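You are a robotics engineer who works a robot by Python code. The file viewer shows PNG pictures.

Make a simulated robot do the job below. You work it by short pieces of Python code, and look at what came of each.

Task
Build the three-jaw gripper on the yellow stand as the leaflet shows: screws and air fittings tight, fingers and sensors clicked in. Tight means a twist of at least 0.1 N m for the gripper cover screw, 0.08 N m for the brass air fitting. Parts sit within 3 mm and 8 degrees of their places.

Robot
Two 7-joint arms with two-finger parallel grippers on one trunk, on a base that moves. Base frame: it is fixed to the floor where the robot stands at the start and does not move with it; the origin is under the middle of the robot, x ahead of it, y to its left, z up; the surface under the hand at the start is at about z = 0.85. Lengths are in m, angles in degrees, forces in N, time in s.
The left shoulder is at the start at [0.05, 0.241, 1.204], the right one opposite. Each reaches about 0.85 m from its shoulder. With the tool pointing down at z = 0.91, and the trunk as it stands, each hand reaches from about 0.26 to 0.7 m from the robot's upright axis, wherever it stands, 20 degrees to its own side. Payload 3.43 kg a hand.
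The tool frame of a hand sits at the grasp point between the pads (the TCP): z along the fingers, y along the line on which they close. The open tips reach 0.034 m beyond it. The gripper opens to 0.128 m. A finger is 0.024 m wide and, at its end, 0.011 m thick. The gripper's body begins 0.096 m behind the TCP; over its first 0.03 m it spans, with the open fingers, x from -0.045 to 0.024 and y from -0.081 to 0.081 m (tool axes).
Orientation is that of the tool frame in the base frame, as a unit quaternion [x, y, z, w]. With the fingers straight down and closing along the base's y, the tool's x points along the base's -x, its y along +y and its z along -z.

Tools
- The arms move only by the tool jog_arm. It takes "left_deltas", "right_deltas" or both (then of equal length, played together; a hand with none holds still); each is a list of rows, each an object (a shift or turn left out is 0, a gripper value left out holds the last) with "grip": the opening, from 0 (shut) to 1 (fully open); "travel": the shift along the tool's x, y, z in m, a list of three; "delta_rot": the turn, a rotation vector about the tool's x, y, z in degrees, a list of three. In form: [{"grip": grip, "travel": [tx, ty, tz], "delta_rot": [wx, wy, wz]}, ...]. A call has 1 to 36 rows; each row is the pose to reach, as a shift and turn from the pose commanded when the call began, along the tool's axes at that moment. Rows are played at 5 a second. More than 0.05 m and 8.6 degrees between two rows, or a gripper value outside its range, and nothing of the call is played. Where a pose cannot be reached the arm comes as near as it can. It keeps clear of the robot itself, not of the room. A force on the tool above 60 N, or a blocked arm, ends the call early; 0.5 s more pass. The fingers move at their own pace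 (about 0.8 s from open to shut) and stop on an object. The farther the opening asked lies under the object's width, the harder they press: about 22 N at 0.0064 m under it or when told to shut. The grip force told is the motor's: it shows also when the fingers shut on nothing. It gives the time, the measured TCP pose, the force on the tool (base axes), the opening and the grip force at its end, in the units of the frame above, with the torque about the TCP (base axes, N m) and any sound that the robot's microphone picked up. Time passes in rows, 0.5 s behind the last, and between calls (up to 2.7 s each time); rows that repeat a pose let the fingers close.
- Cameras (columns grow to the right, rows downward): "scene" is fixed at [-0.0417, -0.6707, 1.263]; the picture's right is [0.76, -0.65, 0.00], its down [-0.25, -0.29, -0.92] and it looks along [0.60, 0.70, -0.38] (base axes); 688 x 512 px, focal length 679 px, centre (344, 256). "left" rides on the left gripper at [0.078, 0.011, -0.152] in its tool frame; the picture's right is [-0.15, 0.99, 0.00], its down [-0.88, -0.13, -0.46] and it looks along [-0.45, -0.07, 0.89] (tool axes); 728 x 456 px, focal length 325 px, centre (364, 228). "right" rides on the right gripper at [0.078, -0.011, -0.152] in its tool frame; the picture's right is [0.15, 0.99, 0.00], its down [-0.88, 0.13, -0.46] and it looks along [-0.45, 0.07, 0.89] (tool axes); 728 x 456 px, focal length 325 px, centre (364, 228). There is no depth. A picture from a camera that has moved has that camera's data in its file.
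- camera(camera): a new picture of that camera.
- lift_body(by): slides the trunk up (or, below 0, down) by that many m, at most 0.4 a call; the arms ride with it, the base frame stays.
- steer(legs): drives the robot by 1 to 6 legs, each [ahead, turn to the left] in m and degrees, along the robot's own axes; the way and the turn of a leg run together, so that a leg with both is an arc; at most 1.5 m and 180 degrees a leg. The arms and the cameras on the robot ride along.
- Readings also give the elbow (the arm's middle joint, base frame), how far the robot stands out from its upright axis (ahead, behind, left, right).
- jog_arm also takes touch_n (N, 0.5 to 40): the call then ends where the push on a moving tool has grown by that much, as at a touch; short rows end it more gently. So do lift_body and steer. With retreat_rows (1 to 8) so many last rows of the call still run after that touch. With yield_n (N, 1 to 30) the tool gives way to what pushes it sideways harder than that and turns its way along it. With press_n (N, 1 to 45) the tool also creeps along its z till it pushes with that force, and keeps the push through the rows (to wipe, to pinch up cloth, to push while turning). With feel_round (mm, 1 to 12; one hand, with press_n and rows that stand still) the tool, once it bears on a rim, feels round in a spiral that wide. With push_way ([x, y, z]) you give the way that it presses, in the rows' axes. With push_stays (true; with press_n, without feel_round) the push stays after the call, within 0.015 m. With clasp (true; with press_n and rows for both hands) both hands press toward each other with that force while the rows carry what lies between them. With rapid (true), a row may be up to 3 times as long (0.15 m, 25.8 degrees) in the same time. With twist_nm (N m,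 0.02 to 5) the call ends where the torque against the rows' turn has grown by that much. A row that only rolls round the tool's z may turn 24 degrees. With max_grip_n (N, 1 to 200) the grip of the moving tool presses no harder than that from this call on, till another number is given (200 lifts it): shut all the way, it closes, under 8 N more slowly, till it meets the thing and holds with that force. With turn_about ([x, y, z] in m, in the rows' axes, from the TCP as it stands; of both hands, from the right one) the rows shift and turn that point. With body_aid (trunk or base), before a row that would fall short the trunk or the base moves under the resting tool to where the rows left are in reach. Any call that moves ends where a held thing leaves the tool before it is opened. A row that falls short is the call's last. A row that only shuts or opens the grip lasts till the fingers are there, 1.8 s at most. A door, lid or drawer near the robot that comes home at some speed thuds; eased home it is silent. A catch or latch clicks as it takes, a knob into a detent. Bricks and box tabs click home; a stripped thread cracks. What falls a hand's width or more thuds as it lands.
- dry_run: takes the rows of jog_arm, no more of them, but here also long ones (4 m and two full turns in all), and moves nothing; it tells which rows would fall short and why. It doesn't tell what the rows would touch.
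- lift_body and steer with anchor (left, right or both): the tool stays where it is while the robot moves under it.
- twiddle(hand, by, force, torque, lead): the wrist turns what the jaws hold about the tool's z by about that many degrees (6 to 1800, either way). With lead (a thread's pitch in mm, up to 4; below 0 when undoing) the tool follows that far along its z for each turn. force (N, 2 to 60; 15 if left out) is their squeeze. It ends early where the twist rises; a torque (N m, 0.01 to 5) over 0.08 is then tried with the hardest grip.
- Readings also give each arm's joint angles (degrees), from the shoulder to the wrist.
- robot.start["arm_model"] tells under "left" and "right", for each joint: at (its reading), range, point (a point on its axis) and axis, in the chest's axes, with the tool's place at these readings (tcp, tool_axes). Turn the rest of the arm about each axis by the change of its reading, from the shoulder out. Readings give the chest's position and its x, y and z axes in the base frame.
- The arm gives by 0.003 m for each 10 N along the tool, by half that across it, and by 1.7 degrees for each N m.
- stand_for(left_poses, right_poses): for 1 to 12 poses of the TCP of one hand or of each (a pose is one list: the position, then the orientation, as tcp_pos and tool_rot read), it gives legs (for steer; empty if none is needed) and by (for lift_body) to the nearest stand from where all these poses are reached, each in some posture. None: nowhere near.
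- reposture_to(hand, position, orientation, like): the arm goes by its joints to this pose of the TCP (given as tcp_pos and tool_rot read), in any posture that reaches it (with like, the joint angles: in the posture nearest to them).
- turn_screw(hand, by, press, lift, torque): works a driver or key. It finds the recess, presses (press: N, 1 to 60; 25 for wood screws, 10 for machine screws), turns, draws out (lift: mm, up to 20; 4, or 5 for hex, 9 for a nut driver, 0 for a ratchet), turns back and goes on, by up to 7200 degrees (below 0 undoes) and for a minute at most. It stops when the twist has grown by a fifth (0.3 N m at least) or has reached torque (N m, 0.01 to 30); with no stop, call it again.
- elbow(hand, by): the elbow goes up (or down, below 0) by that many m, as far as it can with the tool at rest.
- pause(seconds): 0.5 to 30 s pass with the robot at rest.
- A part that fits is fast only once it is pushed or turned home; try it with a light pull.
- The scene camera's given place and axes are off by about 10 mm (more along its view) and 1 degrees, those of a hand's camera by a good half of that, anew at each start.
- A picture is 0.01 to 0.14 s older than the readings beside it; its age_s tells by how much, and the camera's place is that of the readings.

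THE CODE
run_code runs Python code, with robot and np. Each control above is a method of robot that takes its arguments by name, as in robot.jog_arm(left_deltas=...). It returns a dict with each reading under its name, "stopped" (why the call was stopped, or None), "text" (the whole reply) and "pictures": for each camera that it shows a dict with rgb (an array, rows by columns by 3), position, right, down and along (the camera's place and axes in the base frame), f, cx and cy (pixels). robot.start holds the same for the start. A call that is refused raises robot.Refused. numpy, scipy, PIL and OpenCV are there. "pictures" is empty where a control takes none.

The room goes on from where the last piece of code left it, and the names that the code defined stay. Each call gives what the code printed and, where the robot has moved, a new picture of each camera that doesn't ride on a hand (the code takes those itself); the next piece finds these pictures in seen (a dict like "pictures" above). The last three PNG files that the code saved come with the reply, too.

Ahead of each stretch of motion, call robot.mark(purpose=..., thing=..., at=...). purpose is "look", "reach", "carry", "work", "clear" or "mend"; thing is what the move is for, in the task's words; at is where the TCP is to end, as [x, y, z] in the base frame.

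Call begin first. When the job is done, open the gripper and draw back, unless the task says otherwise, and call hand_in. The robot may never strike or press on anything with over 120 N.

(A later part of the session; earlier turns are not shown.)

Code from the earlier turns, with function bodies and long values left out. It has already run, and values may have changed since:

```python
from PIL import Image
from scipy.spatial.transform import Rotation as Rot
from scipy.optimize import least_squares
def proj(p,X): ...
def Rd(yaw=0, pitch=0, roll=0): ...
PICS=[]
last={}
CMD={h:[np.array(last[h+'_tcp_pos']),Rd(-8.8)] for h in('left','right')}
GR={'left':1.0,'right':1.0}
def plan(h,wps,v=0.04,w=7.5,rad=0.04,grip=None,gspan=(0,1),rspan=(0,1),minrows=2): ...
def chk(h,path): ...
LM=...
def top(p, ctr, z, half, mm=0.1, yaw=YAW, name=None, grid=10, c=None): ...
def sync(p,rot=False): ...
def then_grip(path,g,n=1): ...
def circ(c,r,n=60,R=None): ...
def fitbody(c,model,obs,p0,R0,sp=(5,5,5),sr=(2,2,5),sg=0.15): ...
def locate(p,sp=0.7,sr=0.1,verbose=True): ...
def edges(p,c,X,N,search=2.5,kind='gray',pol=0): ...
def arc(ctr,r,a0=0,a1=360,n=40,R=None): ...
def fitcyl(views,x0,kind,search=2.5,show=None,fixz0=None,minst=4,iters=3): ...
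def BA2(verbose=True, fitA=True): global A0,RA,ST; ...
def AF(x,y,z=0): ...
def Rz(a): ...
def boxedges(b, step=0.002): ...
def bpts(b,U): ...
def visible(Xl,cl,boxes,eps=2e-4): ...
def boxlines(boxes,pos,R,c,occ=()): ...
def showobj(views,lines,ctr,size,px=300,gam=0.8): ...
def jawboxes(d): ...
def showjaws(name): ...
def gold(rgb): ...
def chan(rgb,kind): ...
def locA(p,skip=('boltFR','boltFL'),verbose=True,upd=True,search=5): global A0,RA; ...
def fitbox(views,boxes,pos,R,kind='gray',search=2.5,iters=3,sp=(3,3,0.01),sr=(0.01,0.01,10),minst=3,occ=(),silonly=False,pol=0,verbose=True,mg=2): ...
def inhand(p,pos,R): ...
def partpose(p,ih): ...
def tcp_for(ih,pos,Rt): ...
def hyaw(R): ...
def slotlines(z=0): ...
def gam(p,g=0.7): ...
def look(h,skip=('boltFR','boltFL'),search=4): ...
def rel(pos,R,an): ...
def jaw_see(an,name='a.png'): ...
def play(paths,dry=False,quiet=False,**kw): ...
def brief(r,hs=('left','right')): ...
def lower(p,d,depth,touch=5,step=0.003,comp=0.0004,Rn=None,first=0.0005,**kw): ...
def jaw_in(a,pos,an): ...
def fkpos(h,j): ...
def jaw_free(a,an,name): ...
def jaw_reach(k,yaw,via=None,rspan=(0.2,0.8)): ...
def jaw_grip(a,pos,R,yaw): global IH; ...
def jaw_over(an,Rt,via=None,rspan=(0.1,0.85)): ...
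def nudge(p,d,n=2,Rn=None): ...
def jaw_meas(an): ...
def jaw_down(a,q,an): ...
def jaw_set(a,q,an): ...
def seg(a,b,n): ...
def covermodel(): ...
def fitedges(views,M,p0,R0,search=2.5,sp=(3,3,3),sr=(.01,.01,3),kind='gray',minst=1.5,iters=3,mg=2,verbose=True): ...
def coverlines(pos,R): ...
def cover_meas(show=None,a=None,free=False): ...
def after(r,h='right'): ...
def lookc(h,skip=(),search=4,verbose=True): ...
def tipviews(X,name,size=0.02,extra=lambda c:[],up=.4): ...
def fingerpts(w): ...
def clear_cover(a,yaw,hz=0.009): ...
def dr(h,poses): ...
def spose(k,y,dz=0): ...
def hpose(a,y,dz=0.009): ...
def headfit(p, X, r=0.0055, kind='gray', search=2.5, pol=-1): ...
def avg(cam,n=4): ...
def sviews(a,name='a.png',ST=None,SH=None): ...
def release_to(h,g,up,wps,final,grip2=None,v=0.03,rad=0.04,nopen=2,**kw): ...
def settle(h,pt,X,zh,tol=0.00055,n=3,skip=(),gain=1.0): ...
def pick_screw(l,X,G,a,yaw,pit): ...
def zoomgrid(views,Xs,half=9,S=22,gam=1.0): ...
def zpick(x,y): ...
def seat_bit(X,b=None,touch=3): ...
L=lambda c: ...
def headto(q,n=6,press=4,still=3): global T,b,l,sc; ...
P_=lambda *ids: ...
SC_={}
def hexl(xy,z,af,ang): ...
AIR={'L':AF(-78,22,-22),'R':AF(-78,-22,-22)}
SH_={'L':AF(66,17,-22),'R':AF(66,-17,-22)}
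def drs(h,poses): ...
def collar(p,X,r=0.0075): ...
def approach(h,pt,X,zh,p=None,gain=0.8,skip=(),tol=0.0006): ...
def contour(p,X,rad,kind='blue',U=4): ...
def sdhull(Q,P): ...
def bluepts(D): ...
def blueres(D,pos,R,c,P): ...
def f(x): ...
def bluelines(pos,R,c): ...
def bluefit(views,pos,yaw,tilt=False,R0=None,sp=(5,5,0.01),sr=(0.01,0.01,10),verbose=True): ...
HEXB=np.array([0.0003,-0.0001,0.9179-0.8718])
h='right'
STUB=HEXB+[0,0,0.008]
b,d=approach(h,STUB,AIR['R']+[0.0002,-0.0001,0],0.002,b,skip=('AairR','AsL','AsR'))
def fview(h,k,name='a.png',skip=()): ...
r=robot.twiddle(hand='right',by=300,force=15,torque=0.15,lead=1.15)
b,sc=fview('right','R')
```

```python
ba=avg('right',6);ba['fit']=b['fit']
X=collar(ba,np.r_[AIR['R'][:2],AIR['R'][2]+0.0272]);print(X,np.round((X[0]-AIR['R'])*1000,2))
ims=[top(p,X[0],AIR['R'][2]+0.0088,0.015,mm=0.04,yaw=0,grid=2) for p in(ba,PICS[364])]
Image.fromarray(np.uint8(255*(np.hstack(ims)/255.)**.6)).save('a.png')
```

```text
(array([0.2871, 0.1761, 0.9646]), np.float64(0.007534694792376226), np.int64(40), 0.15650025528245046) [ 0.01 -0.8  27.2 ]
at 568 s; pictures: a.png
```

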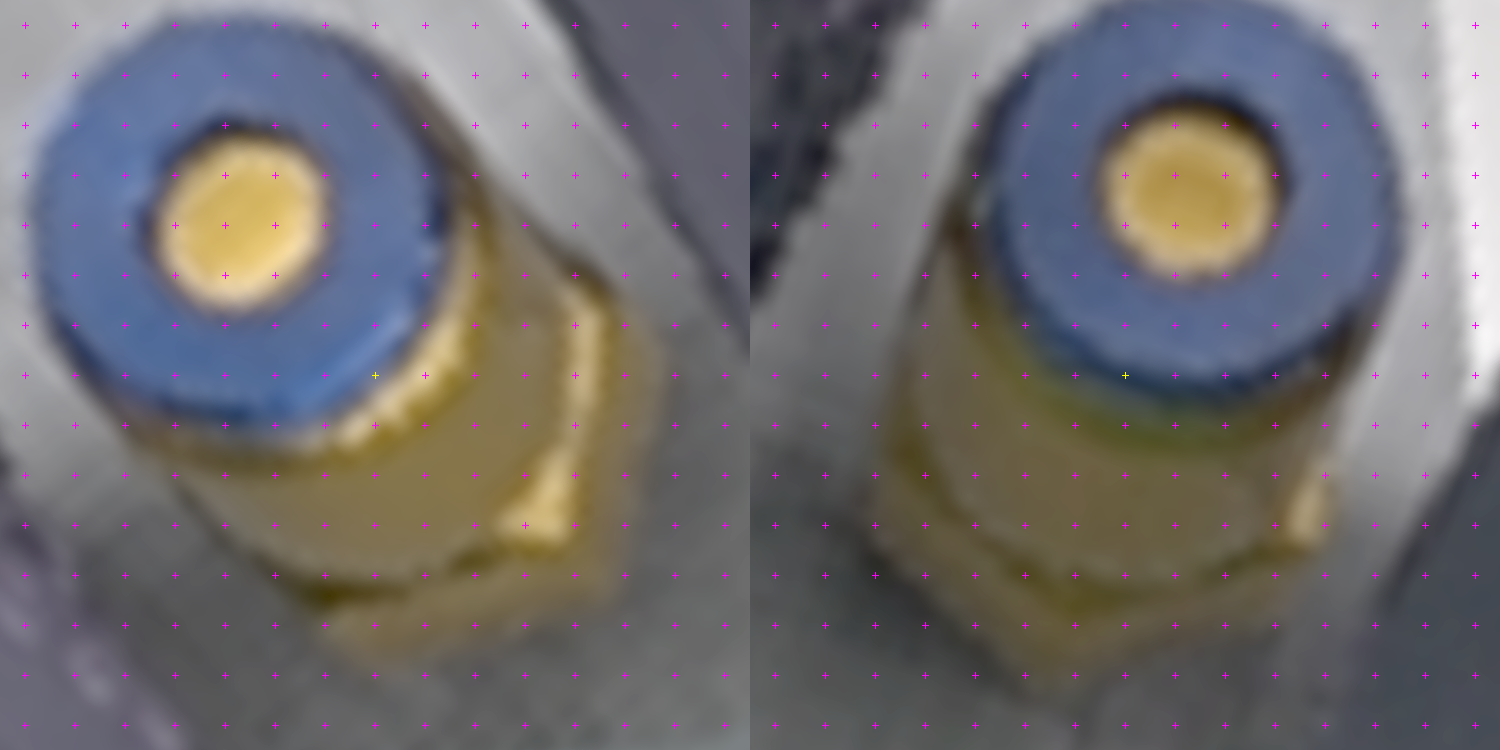

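```python
h='right';robot.mark(purpose='work',thing='second brass air fitting, by its hex',at=list(np.r_[X[0][:2],0.974]))
sync(b);RH=Rd(48.5);t=np.r_[X[0][:2],AIR['R'][2]+0.034+0.0028]
r=play({h:then_grip(plan(h,[(t,RH)],v=0.005,w=6,minrows=3),0.0,2)},max_grip_n=200)
if 0.015<last['right_gripper_width']<0.0185:
    p0=CMD[h][0].copy();T0=np.array(last['right_torque'])
    r=play({h:[(p0,Rd(48.5-a),None) for a in np.arange(1.5,36.1,1.5)]},twist_nm=0.16)
    print(r['text'][-200:]);print('yaw',hyaw(Rot.from_quat(last['right_tool_rot'])))
b,sc=fview('right','R')
```

```text
t=569.7 stop=None
 right: p=[0.2887, 0.1763, 0.9733] F=[-0.5, 0.3, 0.0] T=[0.0, 0.03, 0.0] w=0.0197 g=22.0 j=[83.0, 3.2, -84.5, 117.1, 86.3, -97.7, 56.2]
   right 378 [0.2879 0.1767 0.9737] vs cmd [ 0.8  0.6 -0.5] {'boltNR': 0.2, 'boltFR': 0.1}
tcp - hole [ 0.81 -0.25 36.27]
at 570 s; pictures: scene, a.png
```

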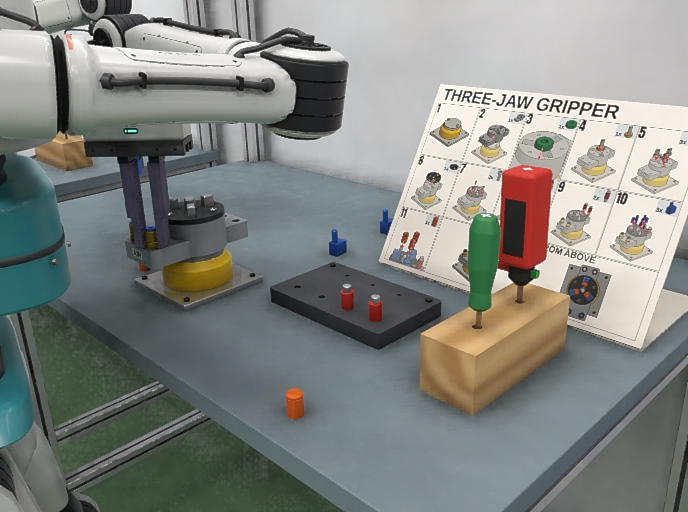

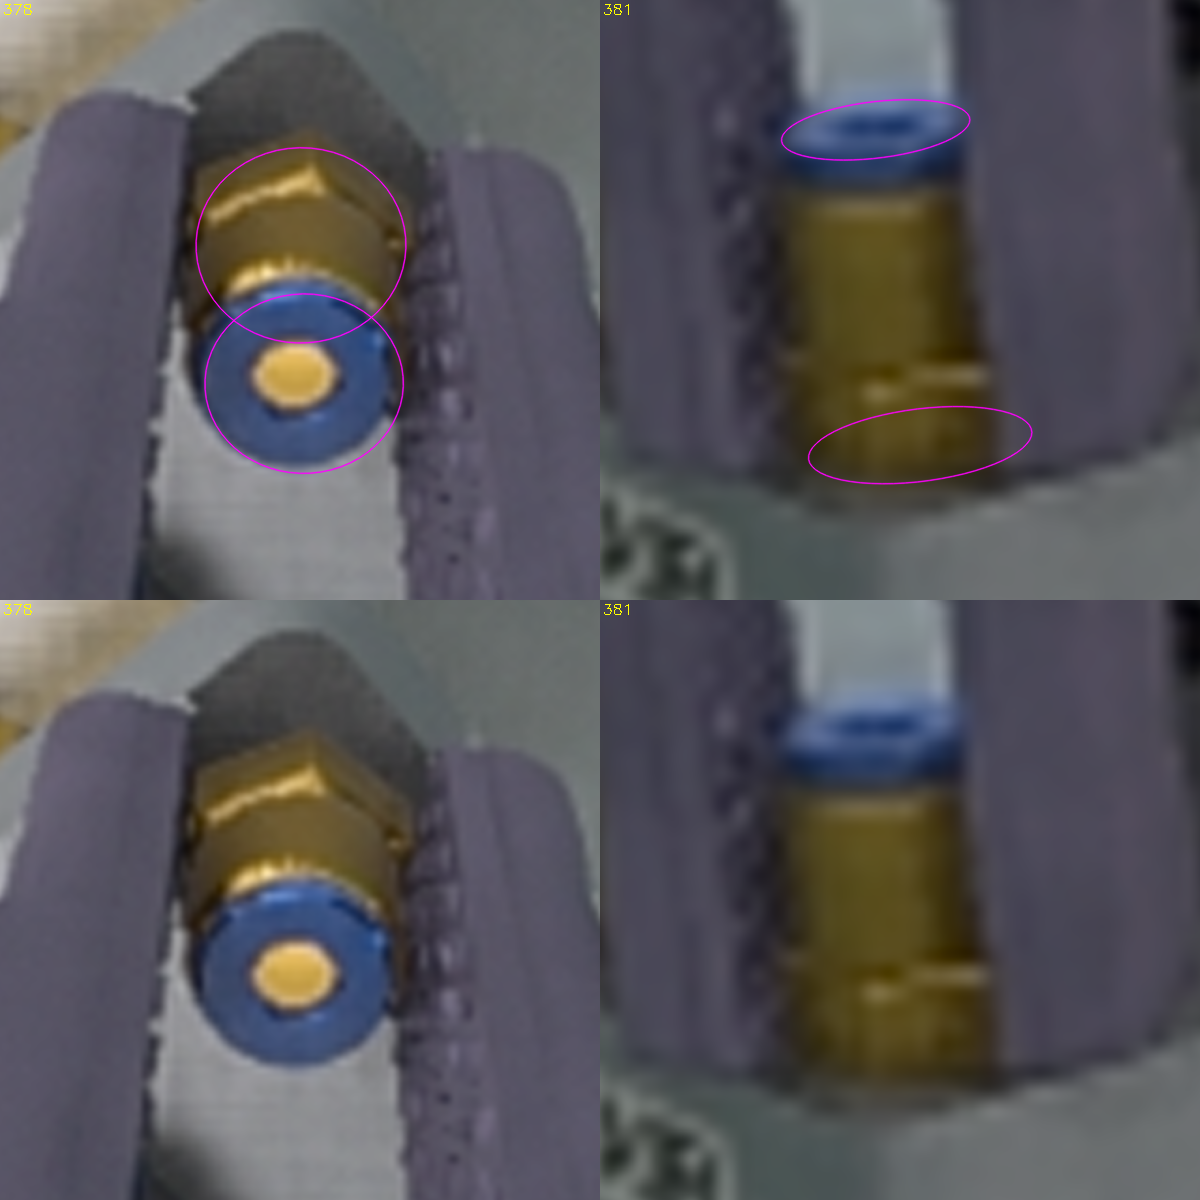

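```python
p0=CMD[h][0].copy()
r=play({h:[(p0,Rd(48.5-a),None) for a in np.arange(2,40.1,2)]},twist_nm=0.16)
print(r['text'][-200:]);y=hyaw(Rot.from_quat(last['right_tool_rot']));print('yaw',y);CMD[h][1]=Rd(y)
b,sc=fview('right','R')
ba=avg('right',4);ba['fit']=b['fit']
Image.fromarray(np.uint8(255*(top(ba,X[0],AIR['R'][2]+0.0088,0.015,mm=0.04,yaw=0,grid=2)/255.)**.6)).save('b.png')
```

```text
t=574.1 stop=stopped in row 18 (right hand): the torque grew by the amount asked; the commanded pose is now the measured one
 right: p=[0.2855, 0.177, 0.974] F=[0.0, 0.2, -0.1] T=[-0.01, -0.01, -0.08] w=0.0171 g=21.9 j=[82.0, 3.0, -83.8, 117.2, 85.7, -98.8, 88.3]
t axes: [[0.9883, -0.1527, 0.0], [0.1527, 0.9883, 0.0], [0.0, 0.0, 1.0]]
stops so far: 1
stopped in row 18 (right hand): the torque grew by the amount asked; the commanded pose is now the measured one
yaw 16.32503503241316
   right 382 [0.2871 0.1768 0.9739] vs cmd [ 1.6 -0.2 -0.1] {'boltNR': 0.0, 'or1': 0.1}
tcp - hole [ 0.03 -0.18 36.44]
at 574 s; pictures: scene, a.png, b.png
```

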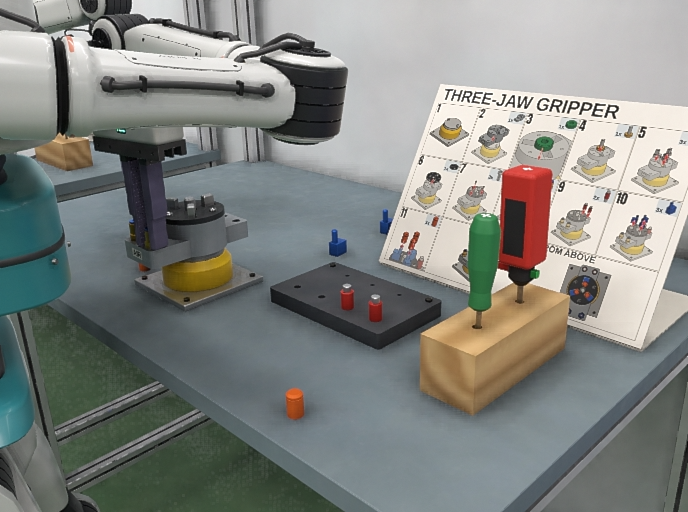

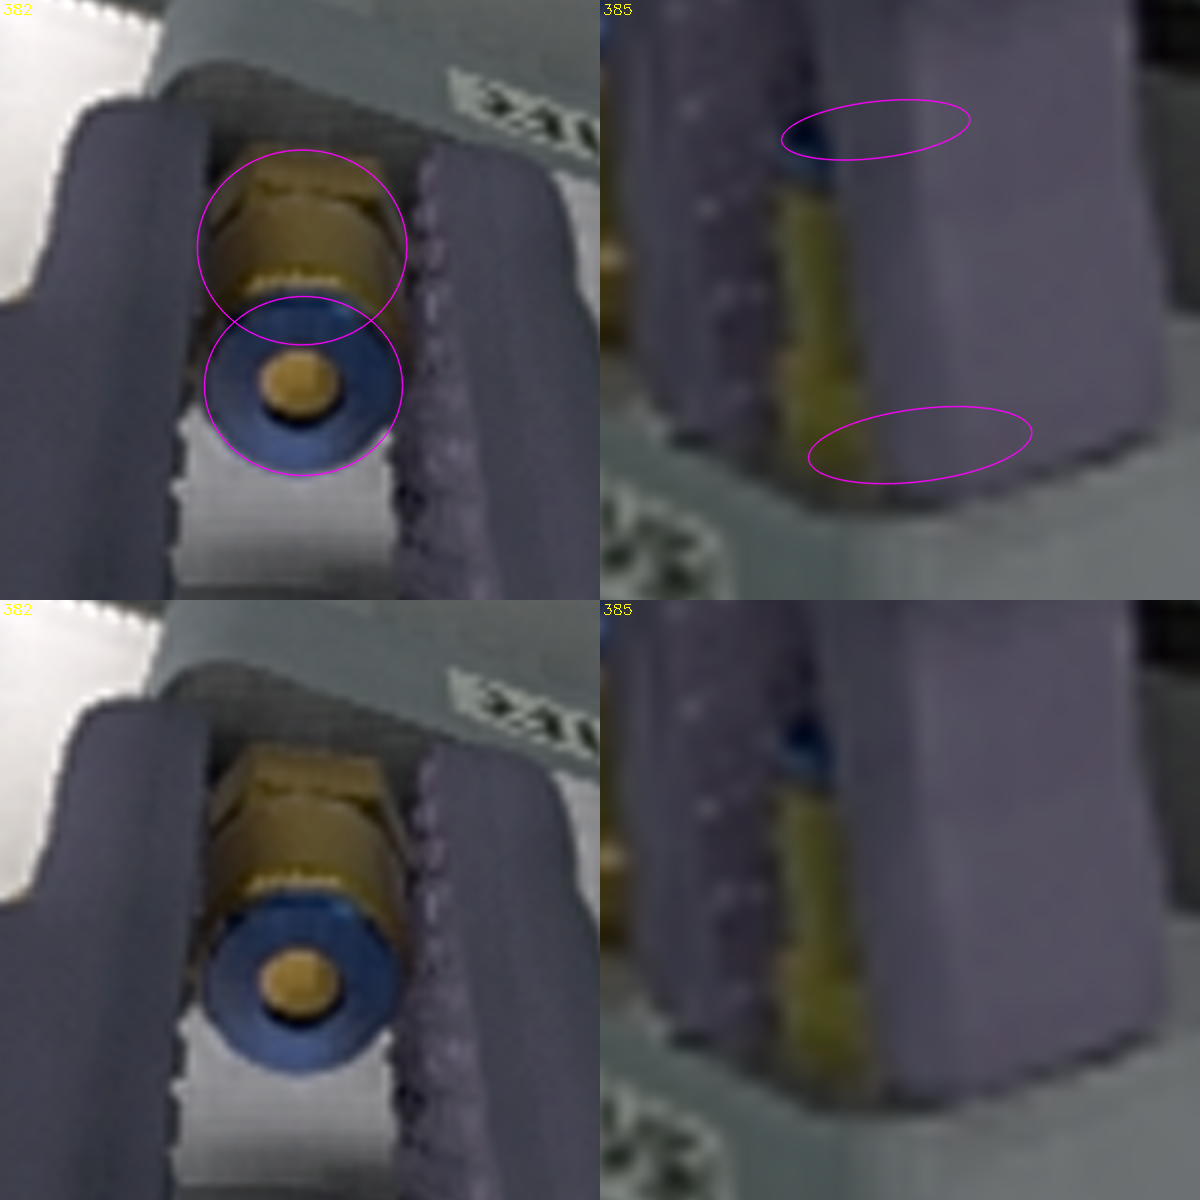

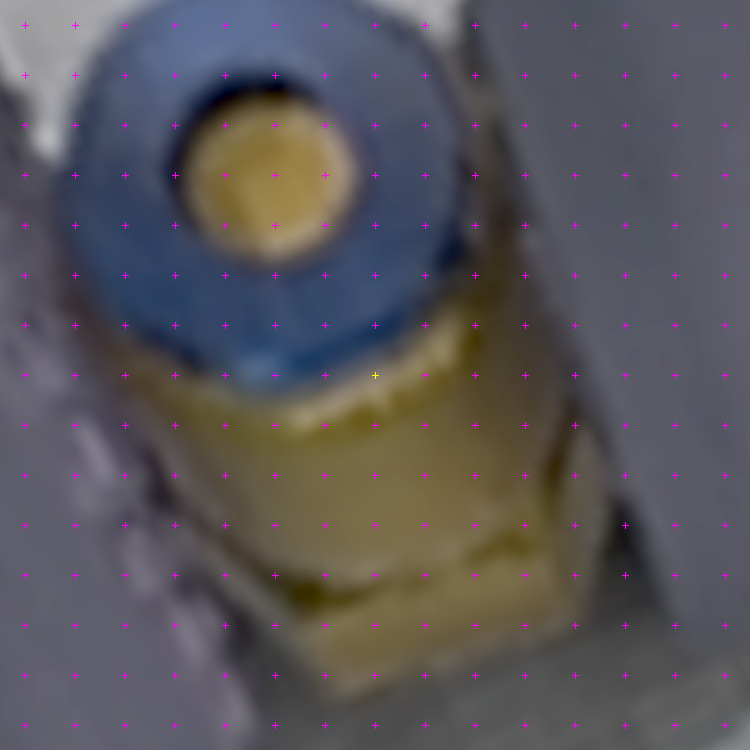

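```python
p0=CMD[h][0].copy();y0=hyaw(CMD[h][1])
r=play({h:[(p0,Rd(y0-a),None) for a in (1,2,3,4,4,4)]})
print('yaw',hyaw(Rot.from_quat(last['right_tool_rot'])),[ (k,r[k]) for k in r if 'mean' in k])
```

```text
t=575.3 stop=None
 right: p=[0.2851, 0.1768, 0.974] F=[-2.3, 1.7, 0.7] T=[0.03, 0.02, 0.33] w=0.0176 g=22.0 j=[81.9, 3.2, -83.7, 117.4, 85.5, -98.7, 91.7]
yaw 12.971582410031495 [('left_mean force', [-0.17, -0.09, 0.15]), ('right_mean force', [-1.4, 2.09, 0.46])]
at 575 s; pictures: scene
```

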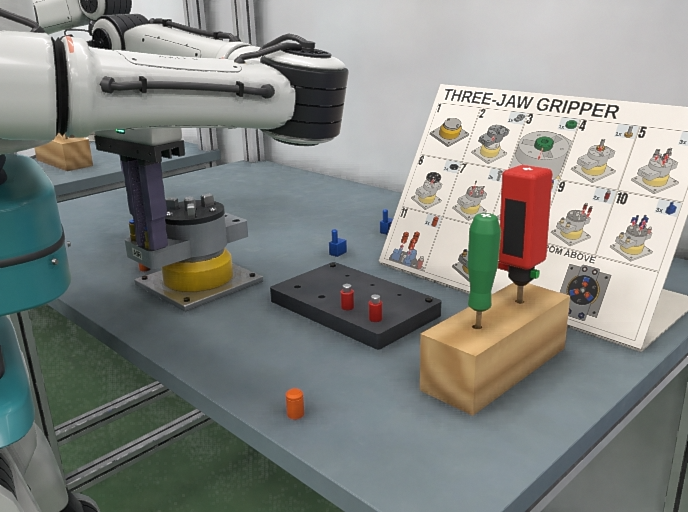

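```python
LM.pop('AairR',None)
RS=Rd(5.1);tS=np.r_[SC_['L'][:2],0.896+0.034]
robot.mark(purpose='reach',thing='red sensor',at=list(tS))
CMD[h][0]=b['fit'][0].copy();p0=CMD[h][0].copy()
path=release_to(h,0.026/0.128,(0.004,0.012,0.024),[p0+[0,0,0.055],np.array([0.37,0.03,1.01]),tS+[0,0,0.06]],(tS+[0,0,0.016],RS),rad=0.04,v=0.03)
chk(h,path);r=play({h:path},dry=True)
if 'short' not in r['text']:
    r=play({h:path})
    b=lookc('right');sc=avg('scene',3)
    Image.fromarray(b['rgb']).resize((1456,912),Image.BICUBIC).save('b.png')
    S0=np.r_[SC_['L'][:2],0.872]
    L=lambda c:[circ(S0+[0,0,z],rr) for z,rr in((0,.0085),(0.023,.0085),(0.031,.0055))]
    Image.fromarray(np.vstack([showobj([b,PICS[329],PICS[201]],f,S0+[0,0,.016],0.024,px=600) for f in(L,lambda c:[])])).save('a.png')
```

```text
ik worst mm 0.0 min [  77.    2.  -83.  103.   81. -104.   50.] max [ 87.  38. -74. 120.  93. -97.  94.] end [ 77.  38. -78. 103.  81. -97.  50.]
20 rows: every row is in reach
t=580.2 stop=None
 right: p=[0.4485, -0.0454, 0.9441] F=[-1.3, -0.4, -0.1] T=[-0.04, 0.02, 0.03] w=0.0263 g=0.0 j=[83.9, 38.0, -86.4, 102.9, 85.3, -91.1, 50.9]
   right 390 [ 0.4484 -0.0467  0.9444] vs cmd [-0.9  0.4 -1.6] {'boltNR': 0.1, 'boltFR': 0.1}
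at 580 s; pictures: scene, b.png, a.png
```

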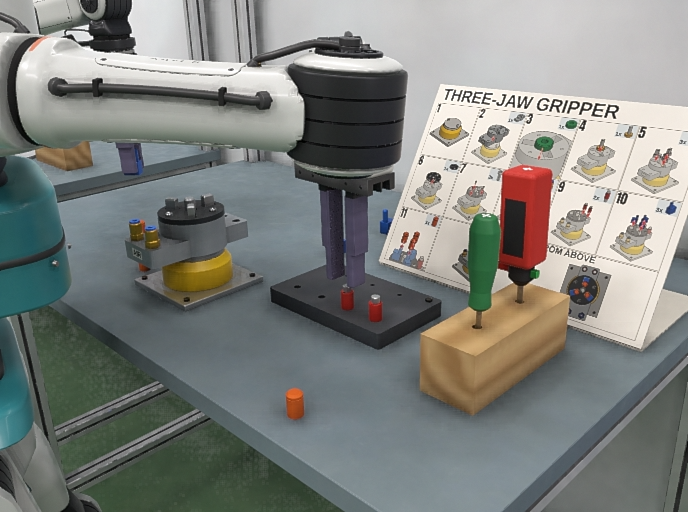

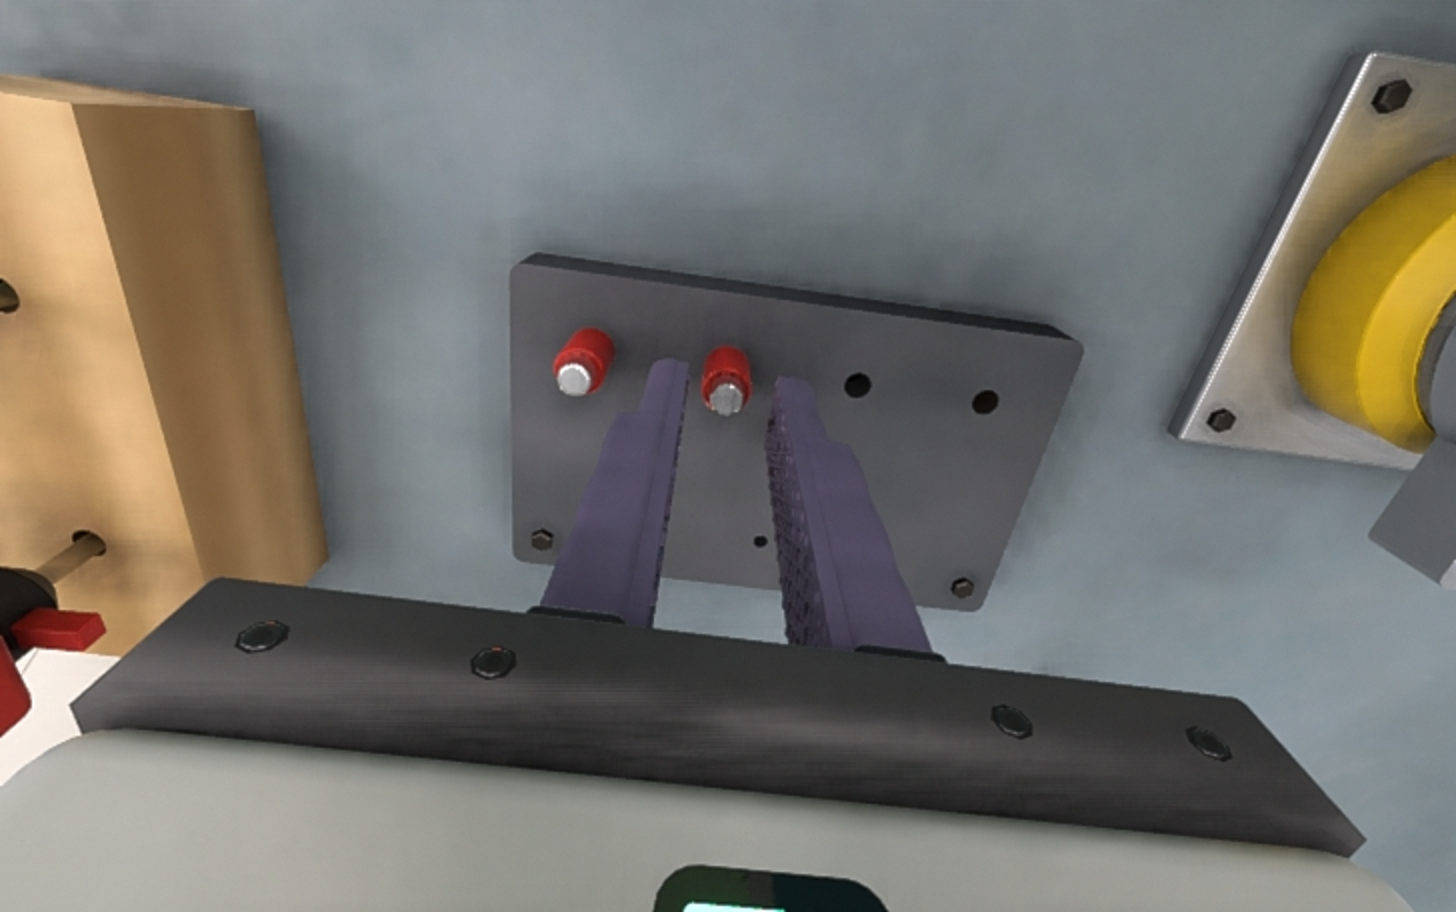

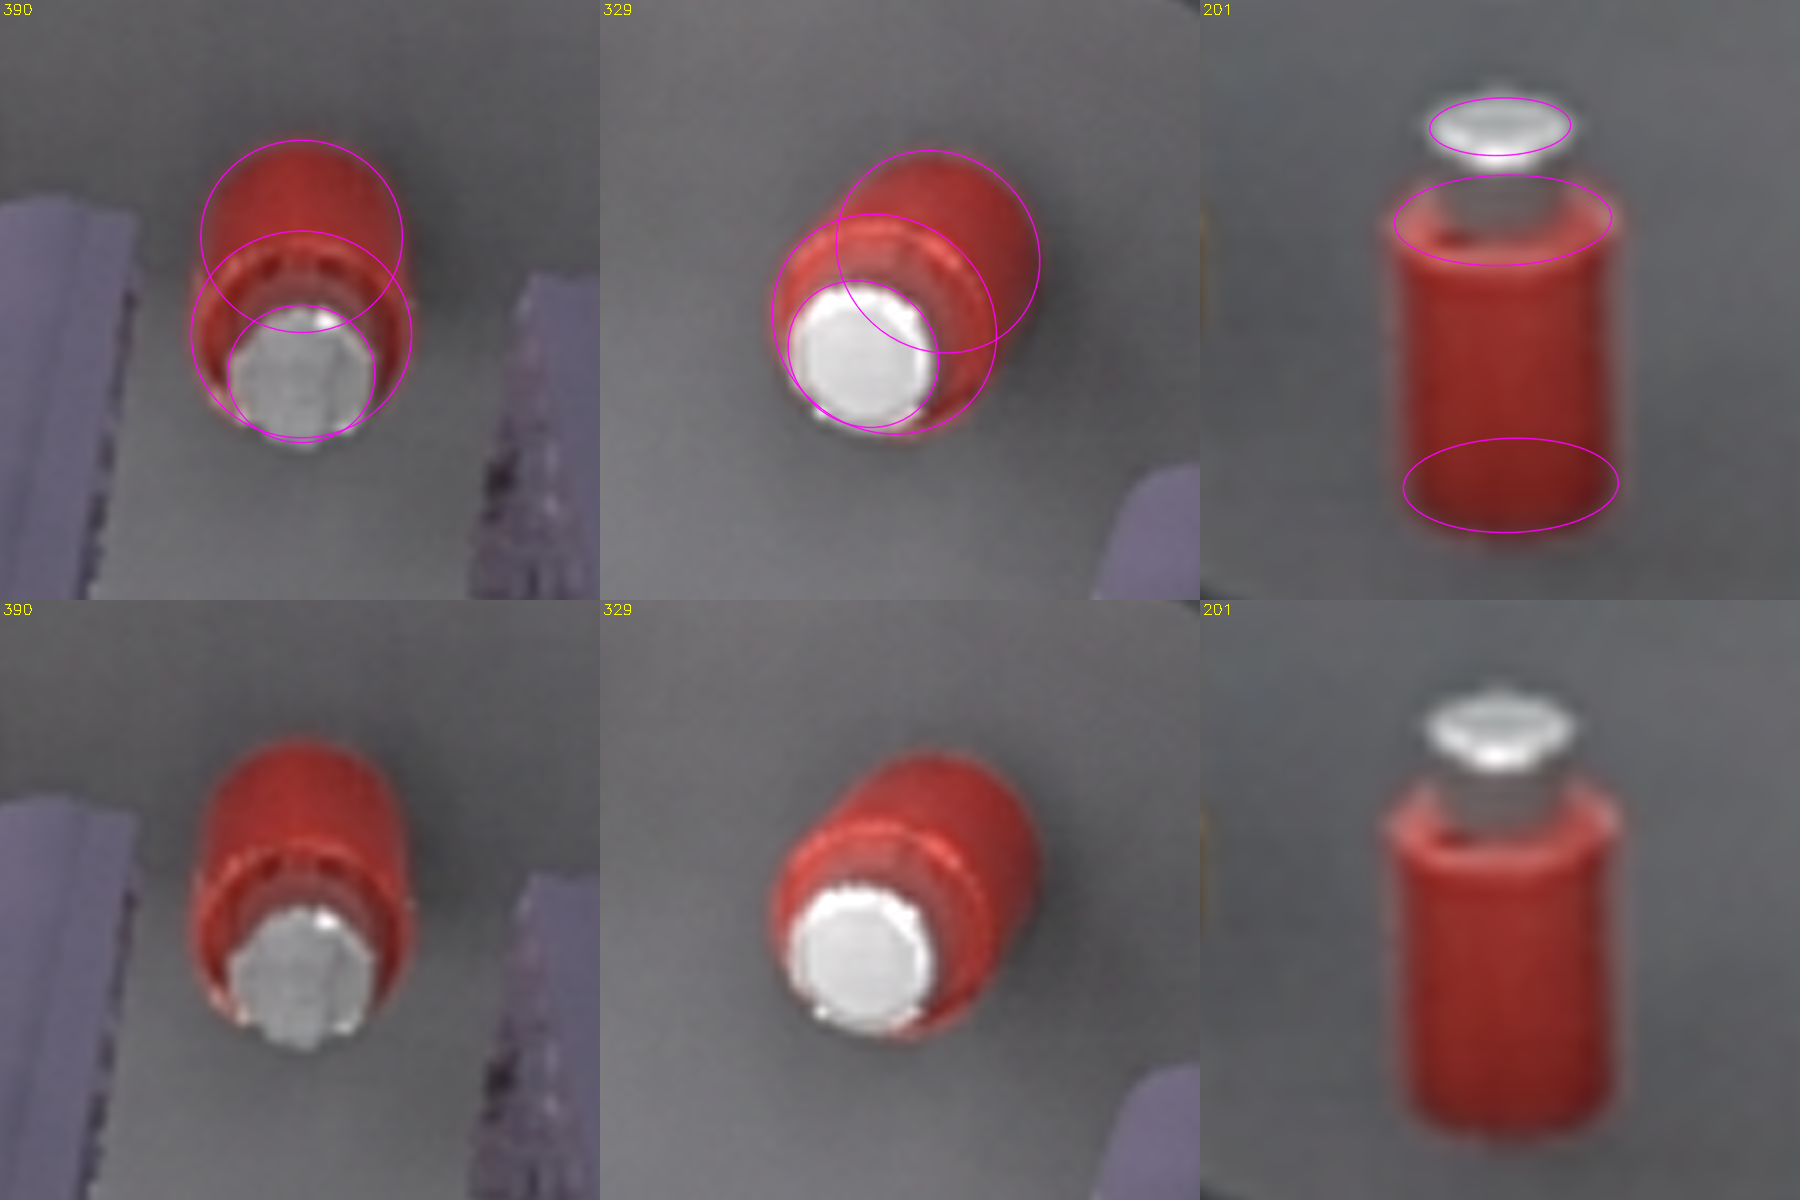

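```python
def redfit(p,xy,z0=0.872):
    c,P=contour(p,np.r_[xy,z0+0.012],0.02,'red')
    def sil(x): return np.vstack([circ(np.r_[x/1000,z0+z],0.0085) for z in(0.0005,0.0225)])
    s=least_squares(lambda x:sdhull(proj(c,sil(x)),P),np.array(xy)*1000,loss='cauchy',f_scale=.4)
    return s.x/1000,float(np.median(np.abs(s.fun)))
def pick_sensor(b,xy,k):
    h='right';xy,e=redfit(b,xy);print('sensor',xy,e)
    sync(b);t=np.r_[xy,0.9302]
    r=play({h:then_grip(plan(h,[(t,RS)],v=0.006,minrows=3),0.0,2)})
    b0=lookc(h);xy2,e=redfit(b0,xy);IH=b0['fit'][1].inv().apply(np.r_[xy2,0.872]-b0['fit'][0]);print('in hand',IH,e)
    if not 0.008<last['right_gripper_width']<0.013:return b0,None
    t1=SH_[k]+[0,0,0.026]-RS.apply(IH)
    robot.mark(purpose='carry',thing='red sensor',at=list(t1-[0,0,0.026]))
    sync(b0);p0=CMD[h][0].copy()
    path=release_to(h,None,(0.002,0.007,0.014,0.024),[p0+[0,0,0.09],np.array([t1[0]+0.012,0.13,1.065]),t1+[0,0,0.035]],(t1,RS),nopen=0,rad=0.04)
    path+=[path[-1]];chk(h,path);r=play({h:path},dry=True)
    if 'short' in r['text']:return b0,IH
    play({h:path});return b0,IH
def sensview(k,IH,name='a.png'):
    b=lookc('right',('As'+k,));sc=avg('scene',3);B=b['fit'][0]+b['fit'][1].apply(IH);print('body bottom - hole',np.round((B-SH_[k])*1000,2))
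    L=lambda c:[circ(B,.0085),circ(B-[0,0,.012],.0055),circ(SH_[k],.0062),circ(B+[0,0,.031],.0055)]
    Image.fromarray(np.vstack([showobj([b,sc],f,SH_[k]+[0,0,.016],0.028,px=640) for f in(L,lambda c:[])])).save(name);return b,sc
b0,IHS=pick_sensor(b,SC_['L'][:2],'L')
if IHS is not None:
    b,sc=sensview('L',IHS)
    Image.fromarray(b['rgb']).resize((1456,912),Image.BICUBIC).save('b.png')
```

```text
sensor [ 0.4495 -0.047 ] 0.2910823114634695
t=582.1 stop=None
 right: p=[0.4499, -0.047, 0.9314] F=[-0.5, -0.5, 0.6] T=[0.04, -0.04, 0.03] w=0.0097 g=21.6 j=[82.5, 37.7, -87.0, 101.9, 84.0, -89.8, 50.3]
   right 394 [ 0.4507 -0.048   0.9316] vs cmd [ 1.2 -1.   1.4] {'boltFR': 0.0}
in hand [0.0013 0.0002 0.0596] 0.13130025262429257
ik worst mm 0.1 min [  83.   -7.  -87.   79.   84. -100.   50.] max [ 97.  38. -81. 103.  97. -90.  73.] end [ 94.  -7. -84.  80.  93. -96.  73.]
21 rows: every row is in reach
t=586.6 stop=None
 right: p=[0.4269, 0.23, 1.0221] F=[-0.7, -0.3, -0.3] T=[0.04, 0.01, 0.02] w=0.0097 g=22.2 j=[92.8, -7.6, -83.7, 79.1, 91.8, -96.4, 73.2]
   right 395 [0.4282 0.2297 1.022 ] vs cmd [-0.1  1.  -1. ] {'boltFL': 0.0, 'or1': 0.1, 'AsR': 0.1}
body bottom - hole [-0.29  0.83 24.99]
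at 587 s; pictures: scene, a.png, b.png
```

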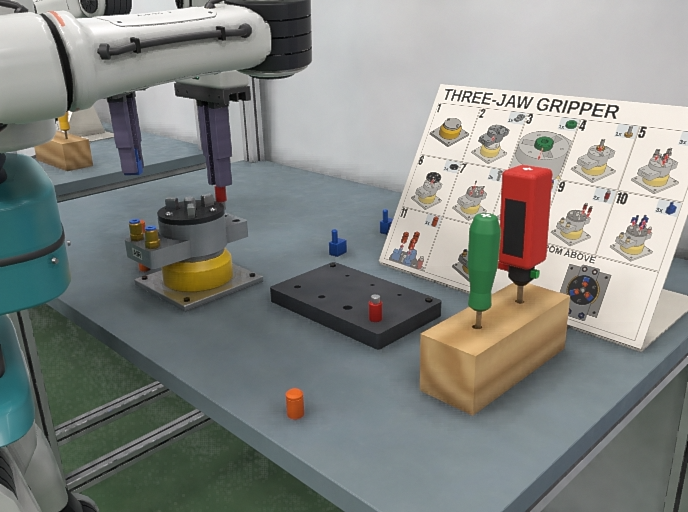

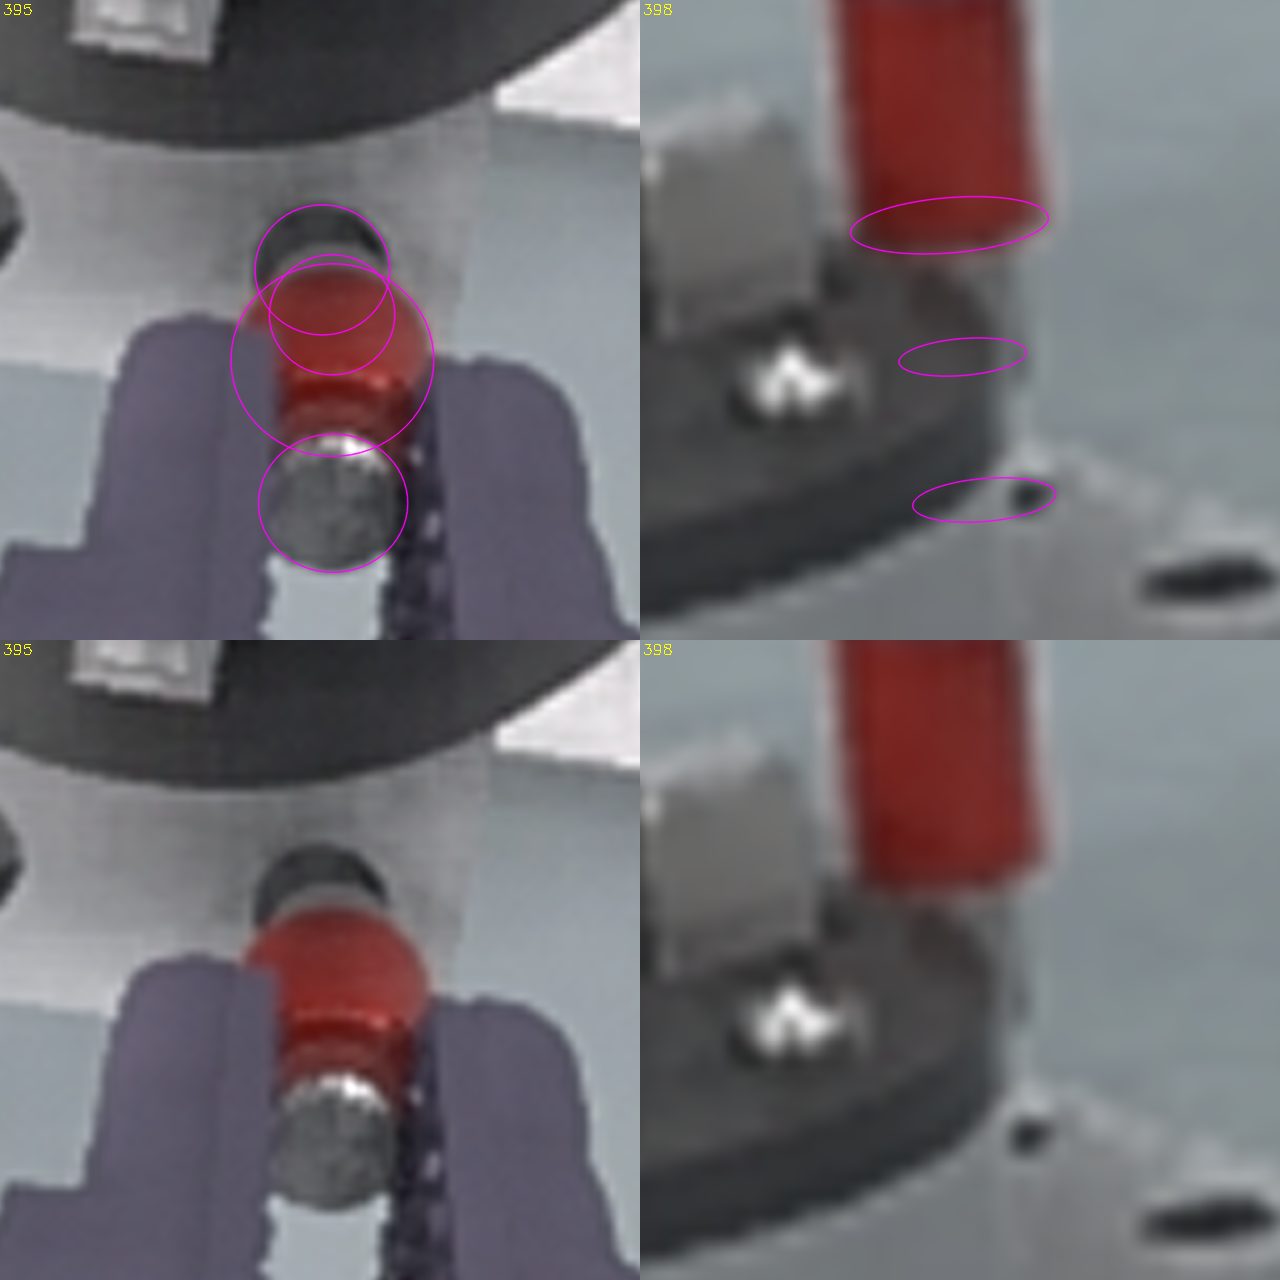

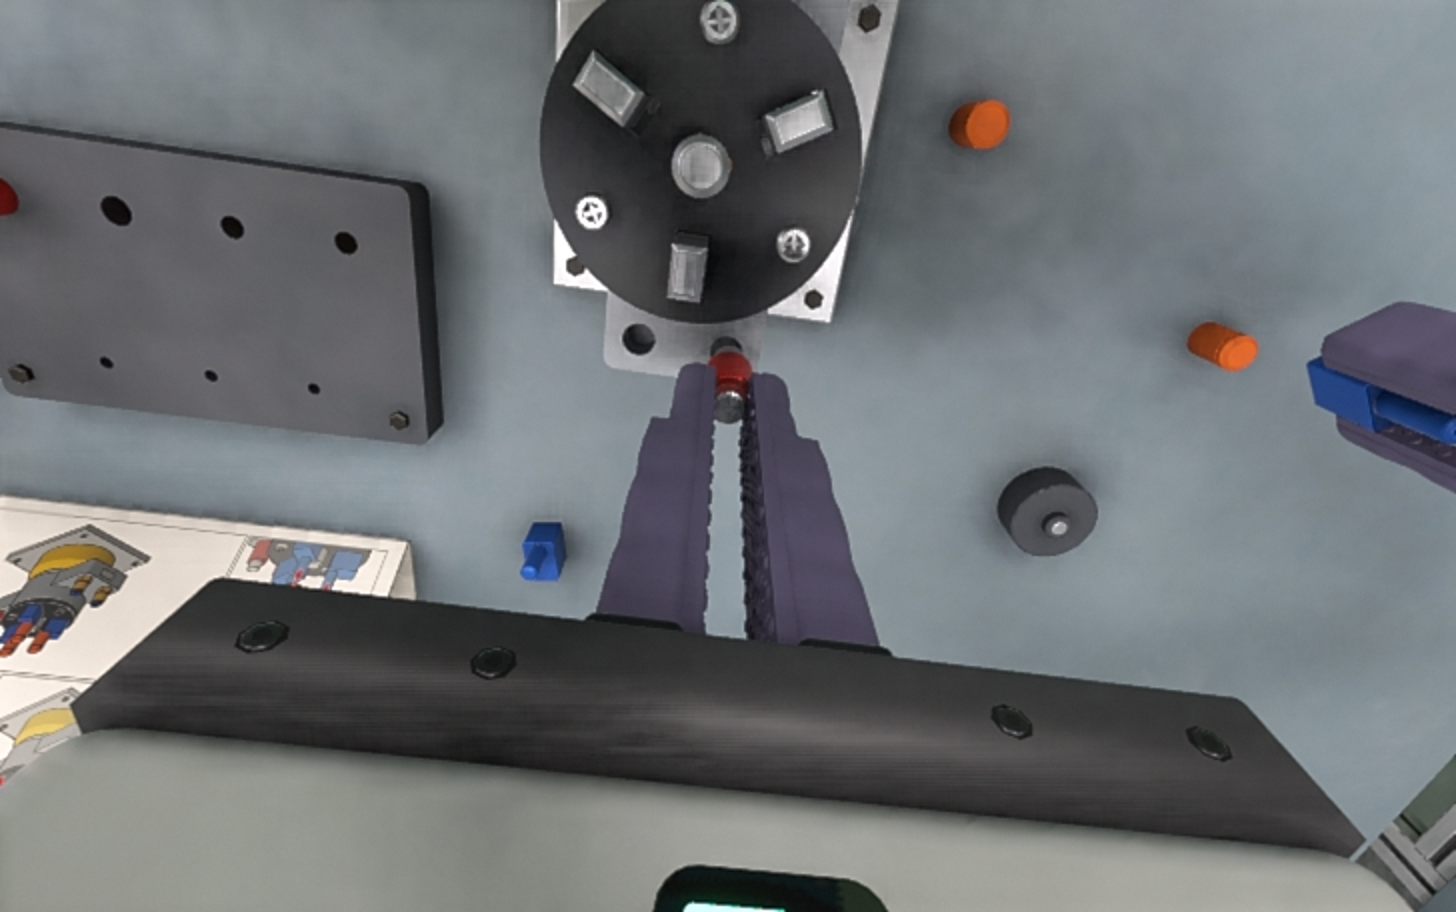

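```python
STUB=IHS+[0,0,0.0143]
b,d=approach(h,STUB,SH_['L'],0.002,b,skip=('AsL',),gain=0.6,tol=0.0005)
if np.linalg.norm(d[:2])<0.0008:
    r=lower(b,d*0.5,-d[2]+0.016,touch=4,step=0.002,comp=0.0,first=0.001)
b,sc=sensview('L',IHS)
```

```text
right 399 [0.4286 0.2287 1.0141] vs cmd [ 0.3 -0.5 -0.2] {'boltFL': 0.0, 'or1': 0.1, 'AsR': 0.0}
  err mm [ 0.07 -0.16  2.77]
  shift mm [-0.03  0.08  0.  ]
t=590.5 stop=stopped in row 10 (right hand): the force on the tool changed by as much as was asked; the commanded pose now lies on the row's line, as far along as the tool got
 right: p=[0.4283, 0.2281, 0.9969] F=[-1.1, -1.4, -1.6] T=[-0.04, 0.02, 0.0] w=0.0097 g=21.6 j=[91.0, -7.3, -86.4, 79.7, 90.6, -93.8, 73.3]
 heard: snap
   right 400 [0.4285 0.229  0.9972] vs cmd [-0.1  0.2  0.3] {'or1': 0.2, 'AsR': 0.1}
body bottom - hole [0.02 0.02 0.24]
at 590 s; pictures: scene, a.png
```

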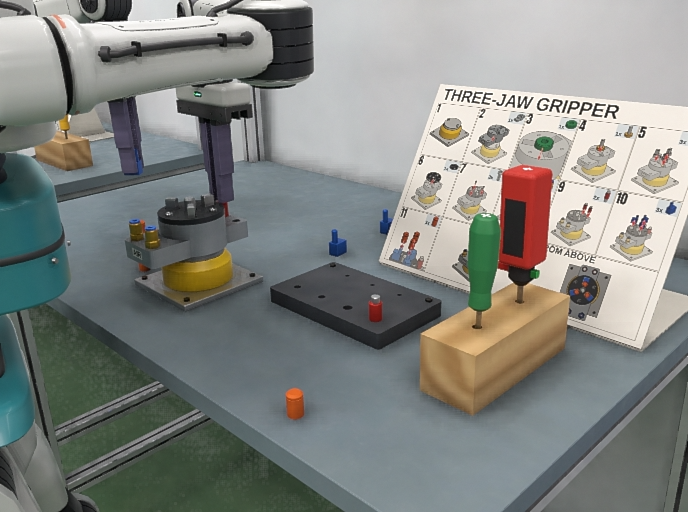

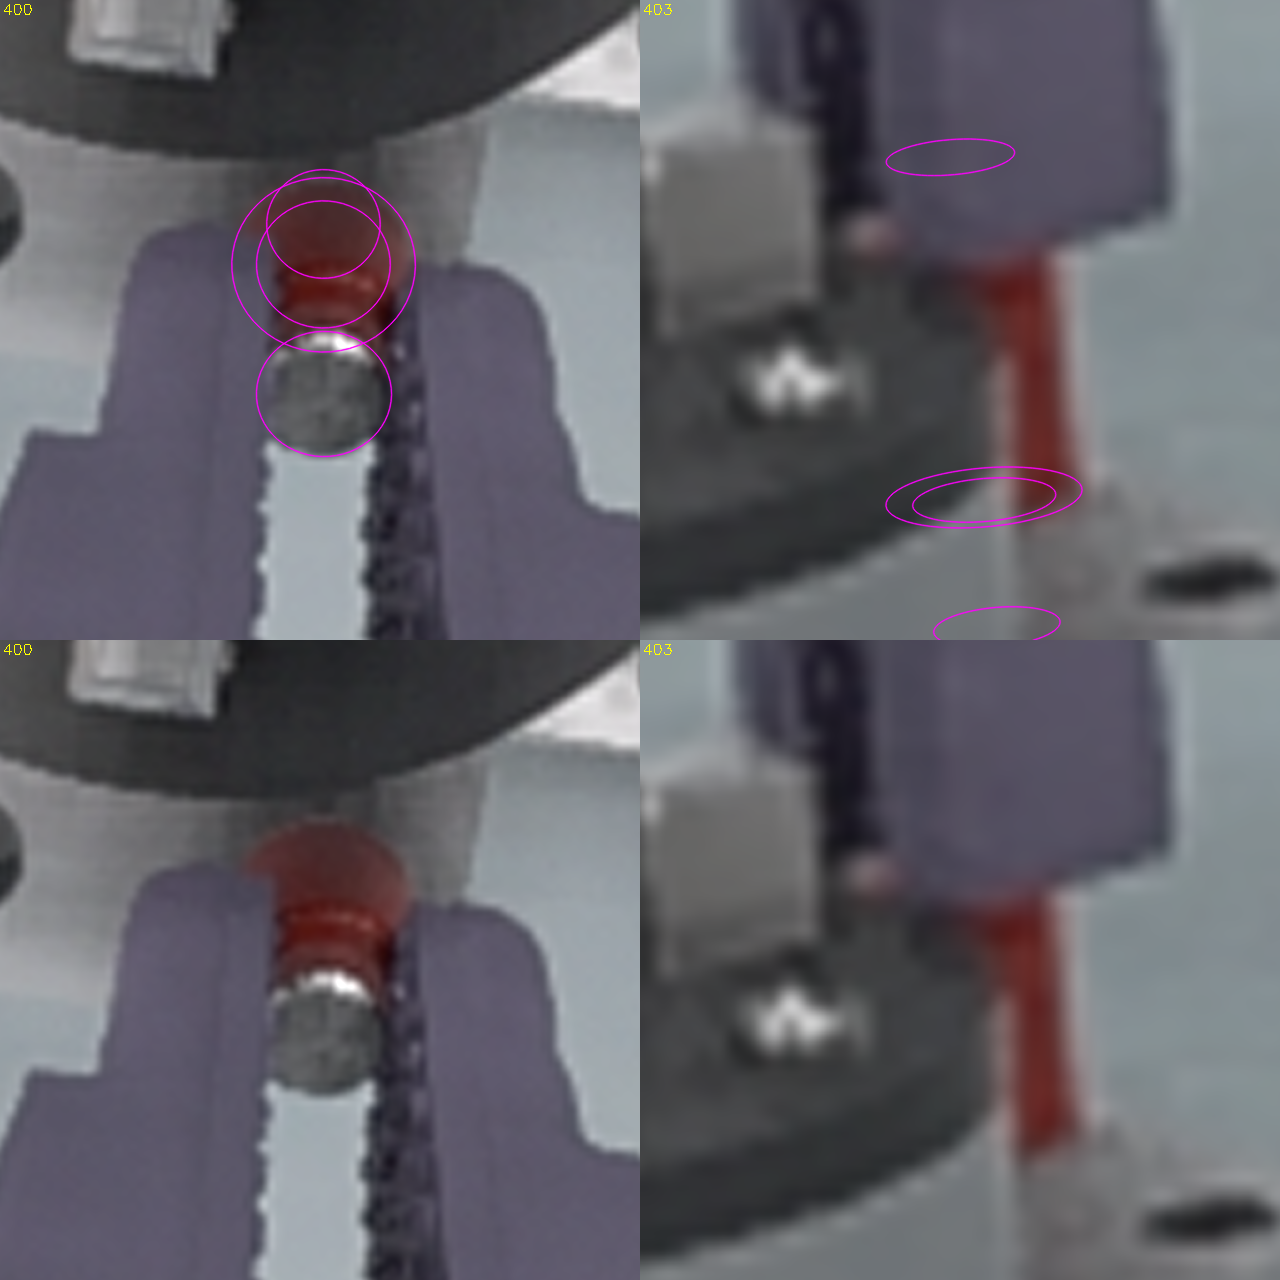

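```python
def pulltest(h,up=0.0012,down=0.0):
    p0=CMD[h][0].copy();z0=last[h+'_tcp_pos'][2]
    zs=([-down*.6,-down,-down,0] if down else [])+[up*.6,up,up,up,up]
    r=play({h:[(p0+[0,0,z],CMD[h][1],None) for z in zs]});print('  pull: mean',r.get(h+'_mean force'),'rose mm',round((last[h+'_tcp_pos'][2]-z0)*1000,1));return r
robot.mark(purpose='work',thing='red sensor',at=list(b['fit'][0]))
r=pulltest('right',0.001)
b,sc=sensview('L',IHS)
```

```text
t=591.5 stop=None
 right: p=[0.4283, 0.228, 0.9969] F=[-0.4, -0.2, -3.4] T=[0.0, 0.02, -0.02] w=0.0097 g=22.1 j=[91.0, -7.3, -86.3, 79.8, 90.6, -93.8, 73.3]
  pull: mean [-0.5, 0.14, -2.91] rose mm 0.0
   right 404 [0.4285 0.2289 0.9972] vs cmd [-0.1  0.1 -0.7] {'or1': 0.2, 'AsR': 0.1}
body bottom - hole [0.02 0.02 0.25]
at 592 s; pictures: scene, a.png
```

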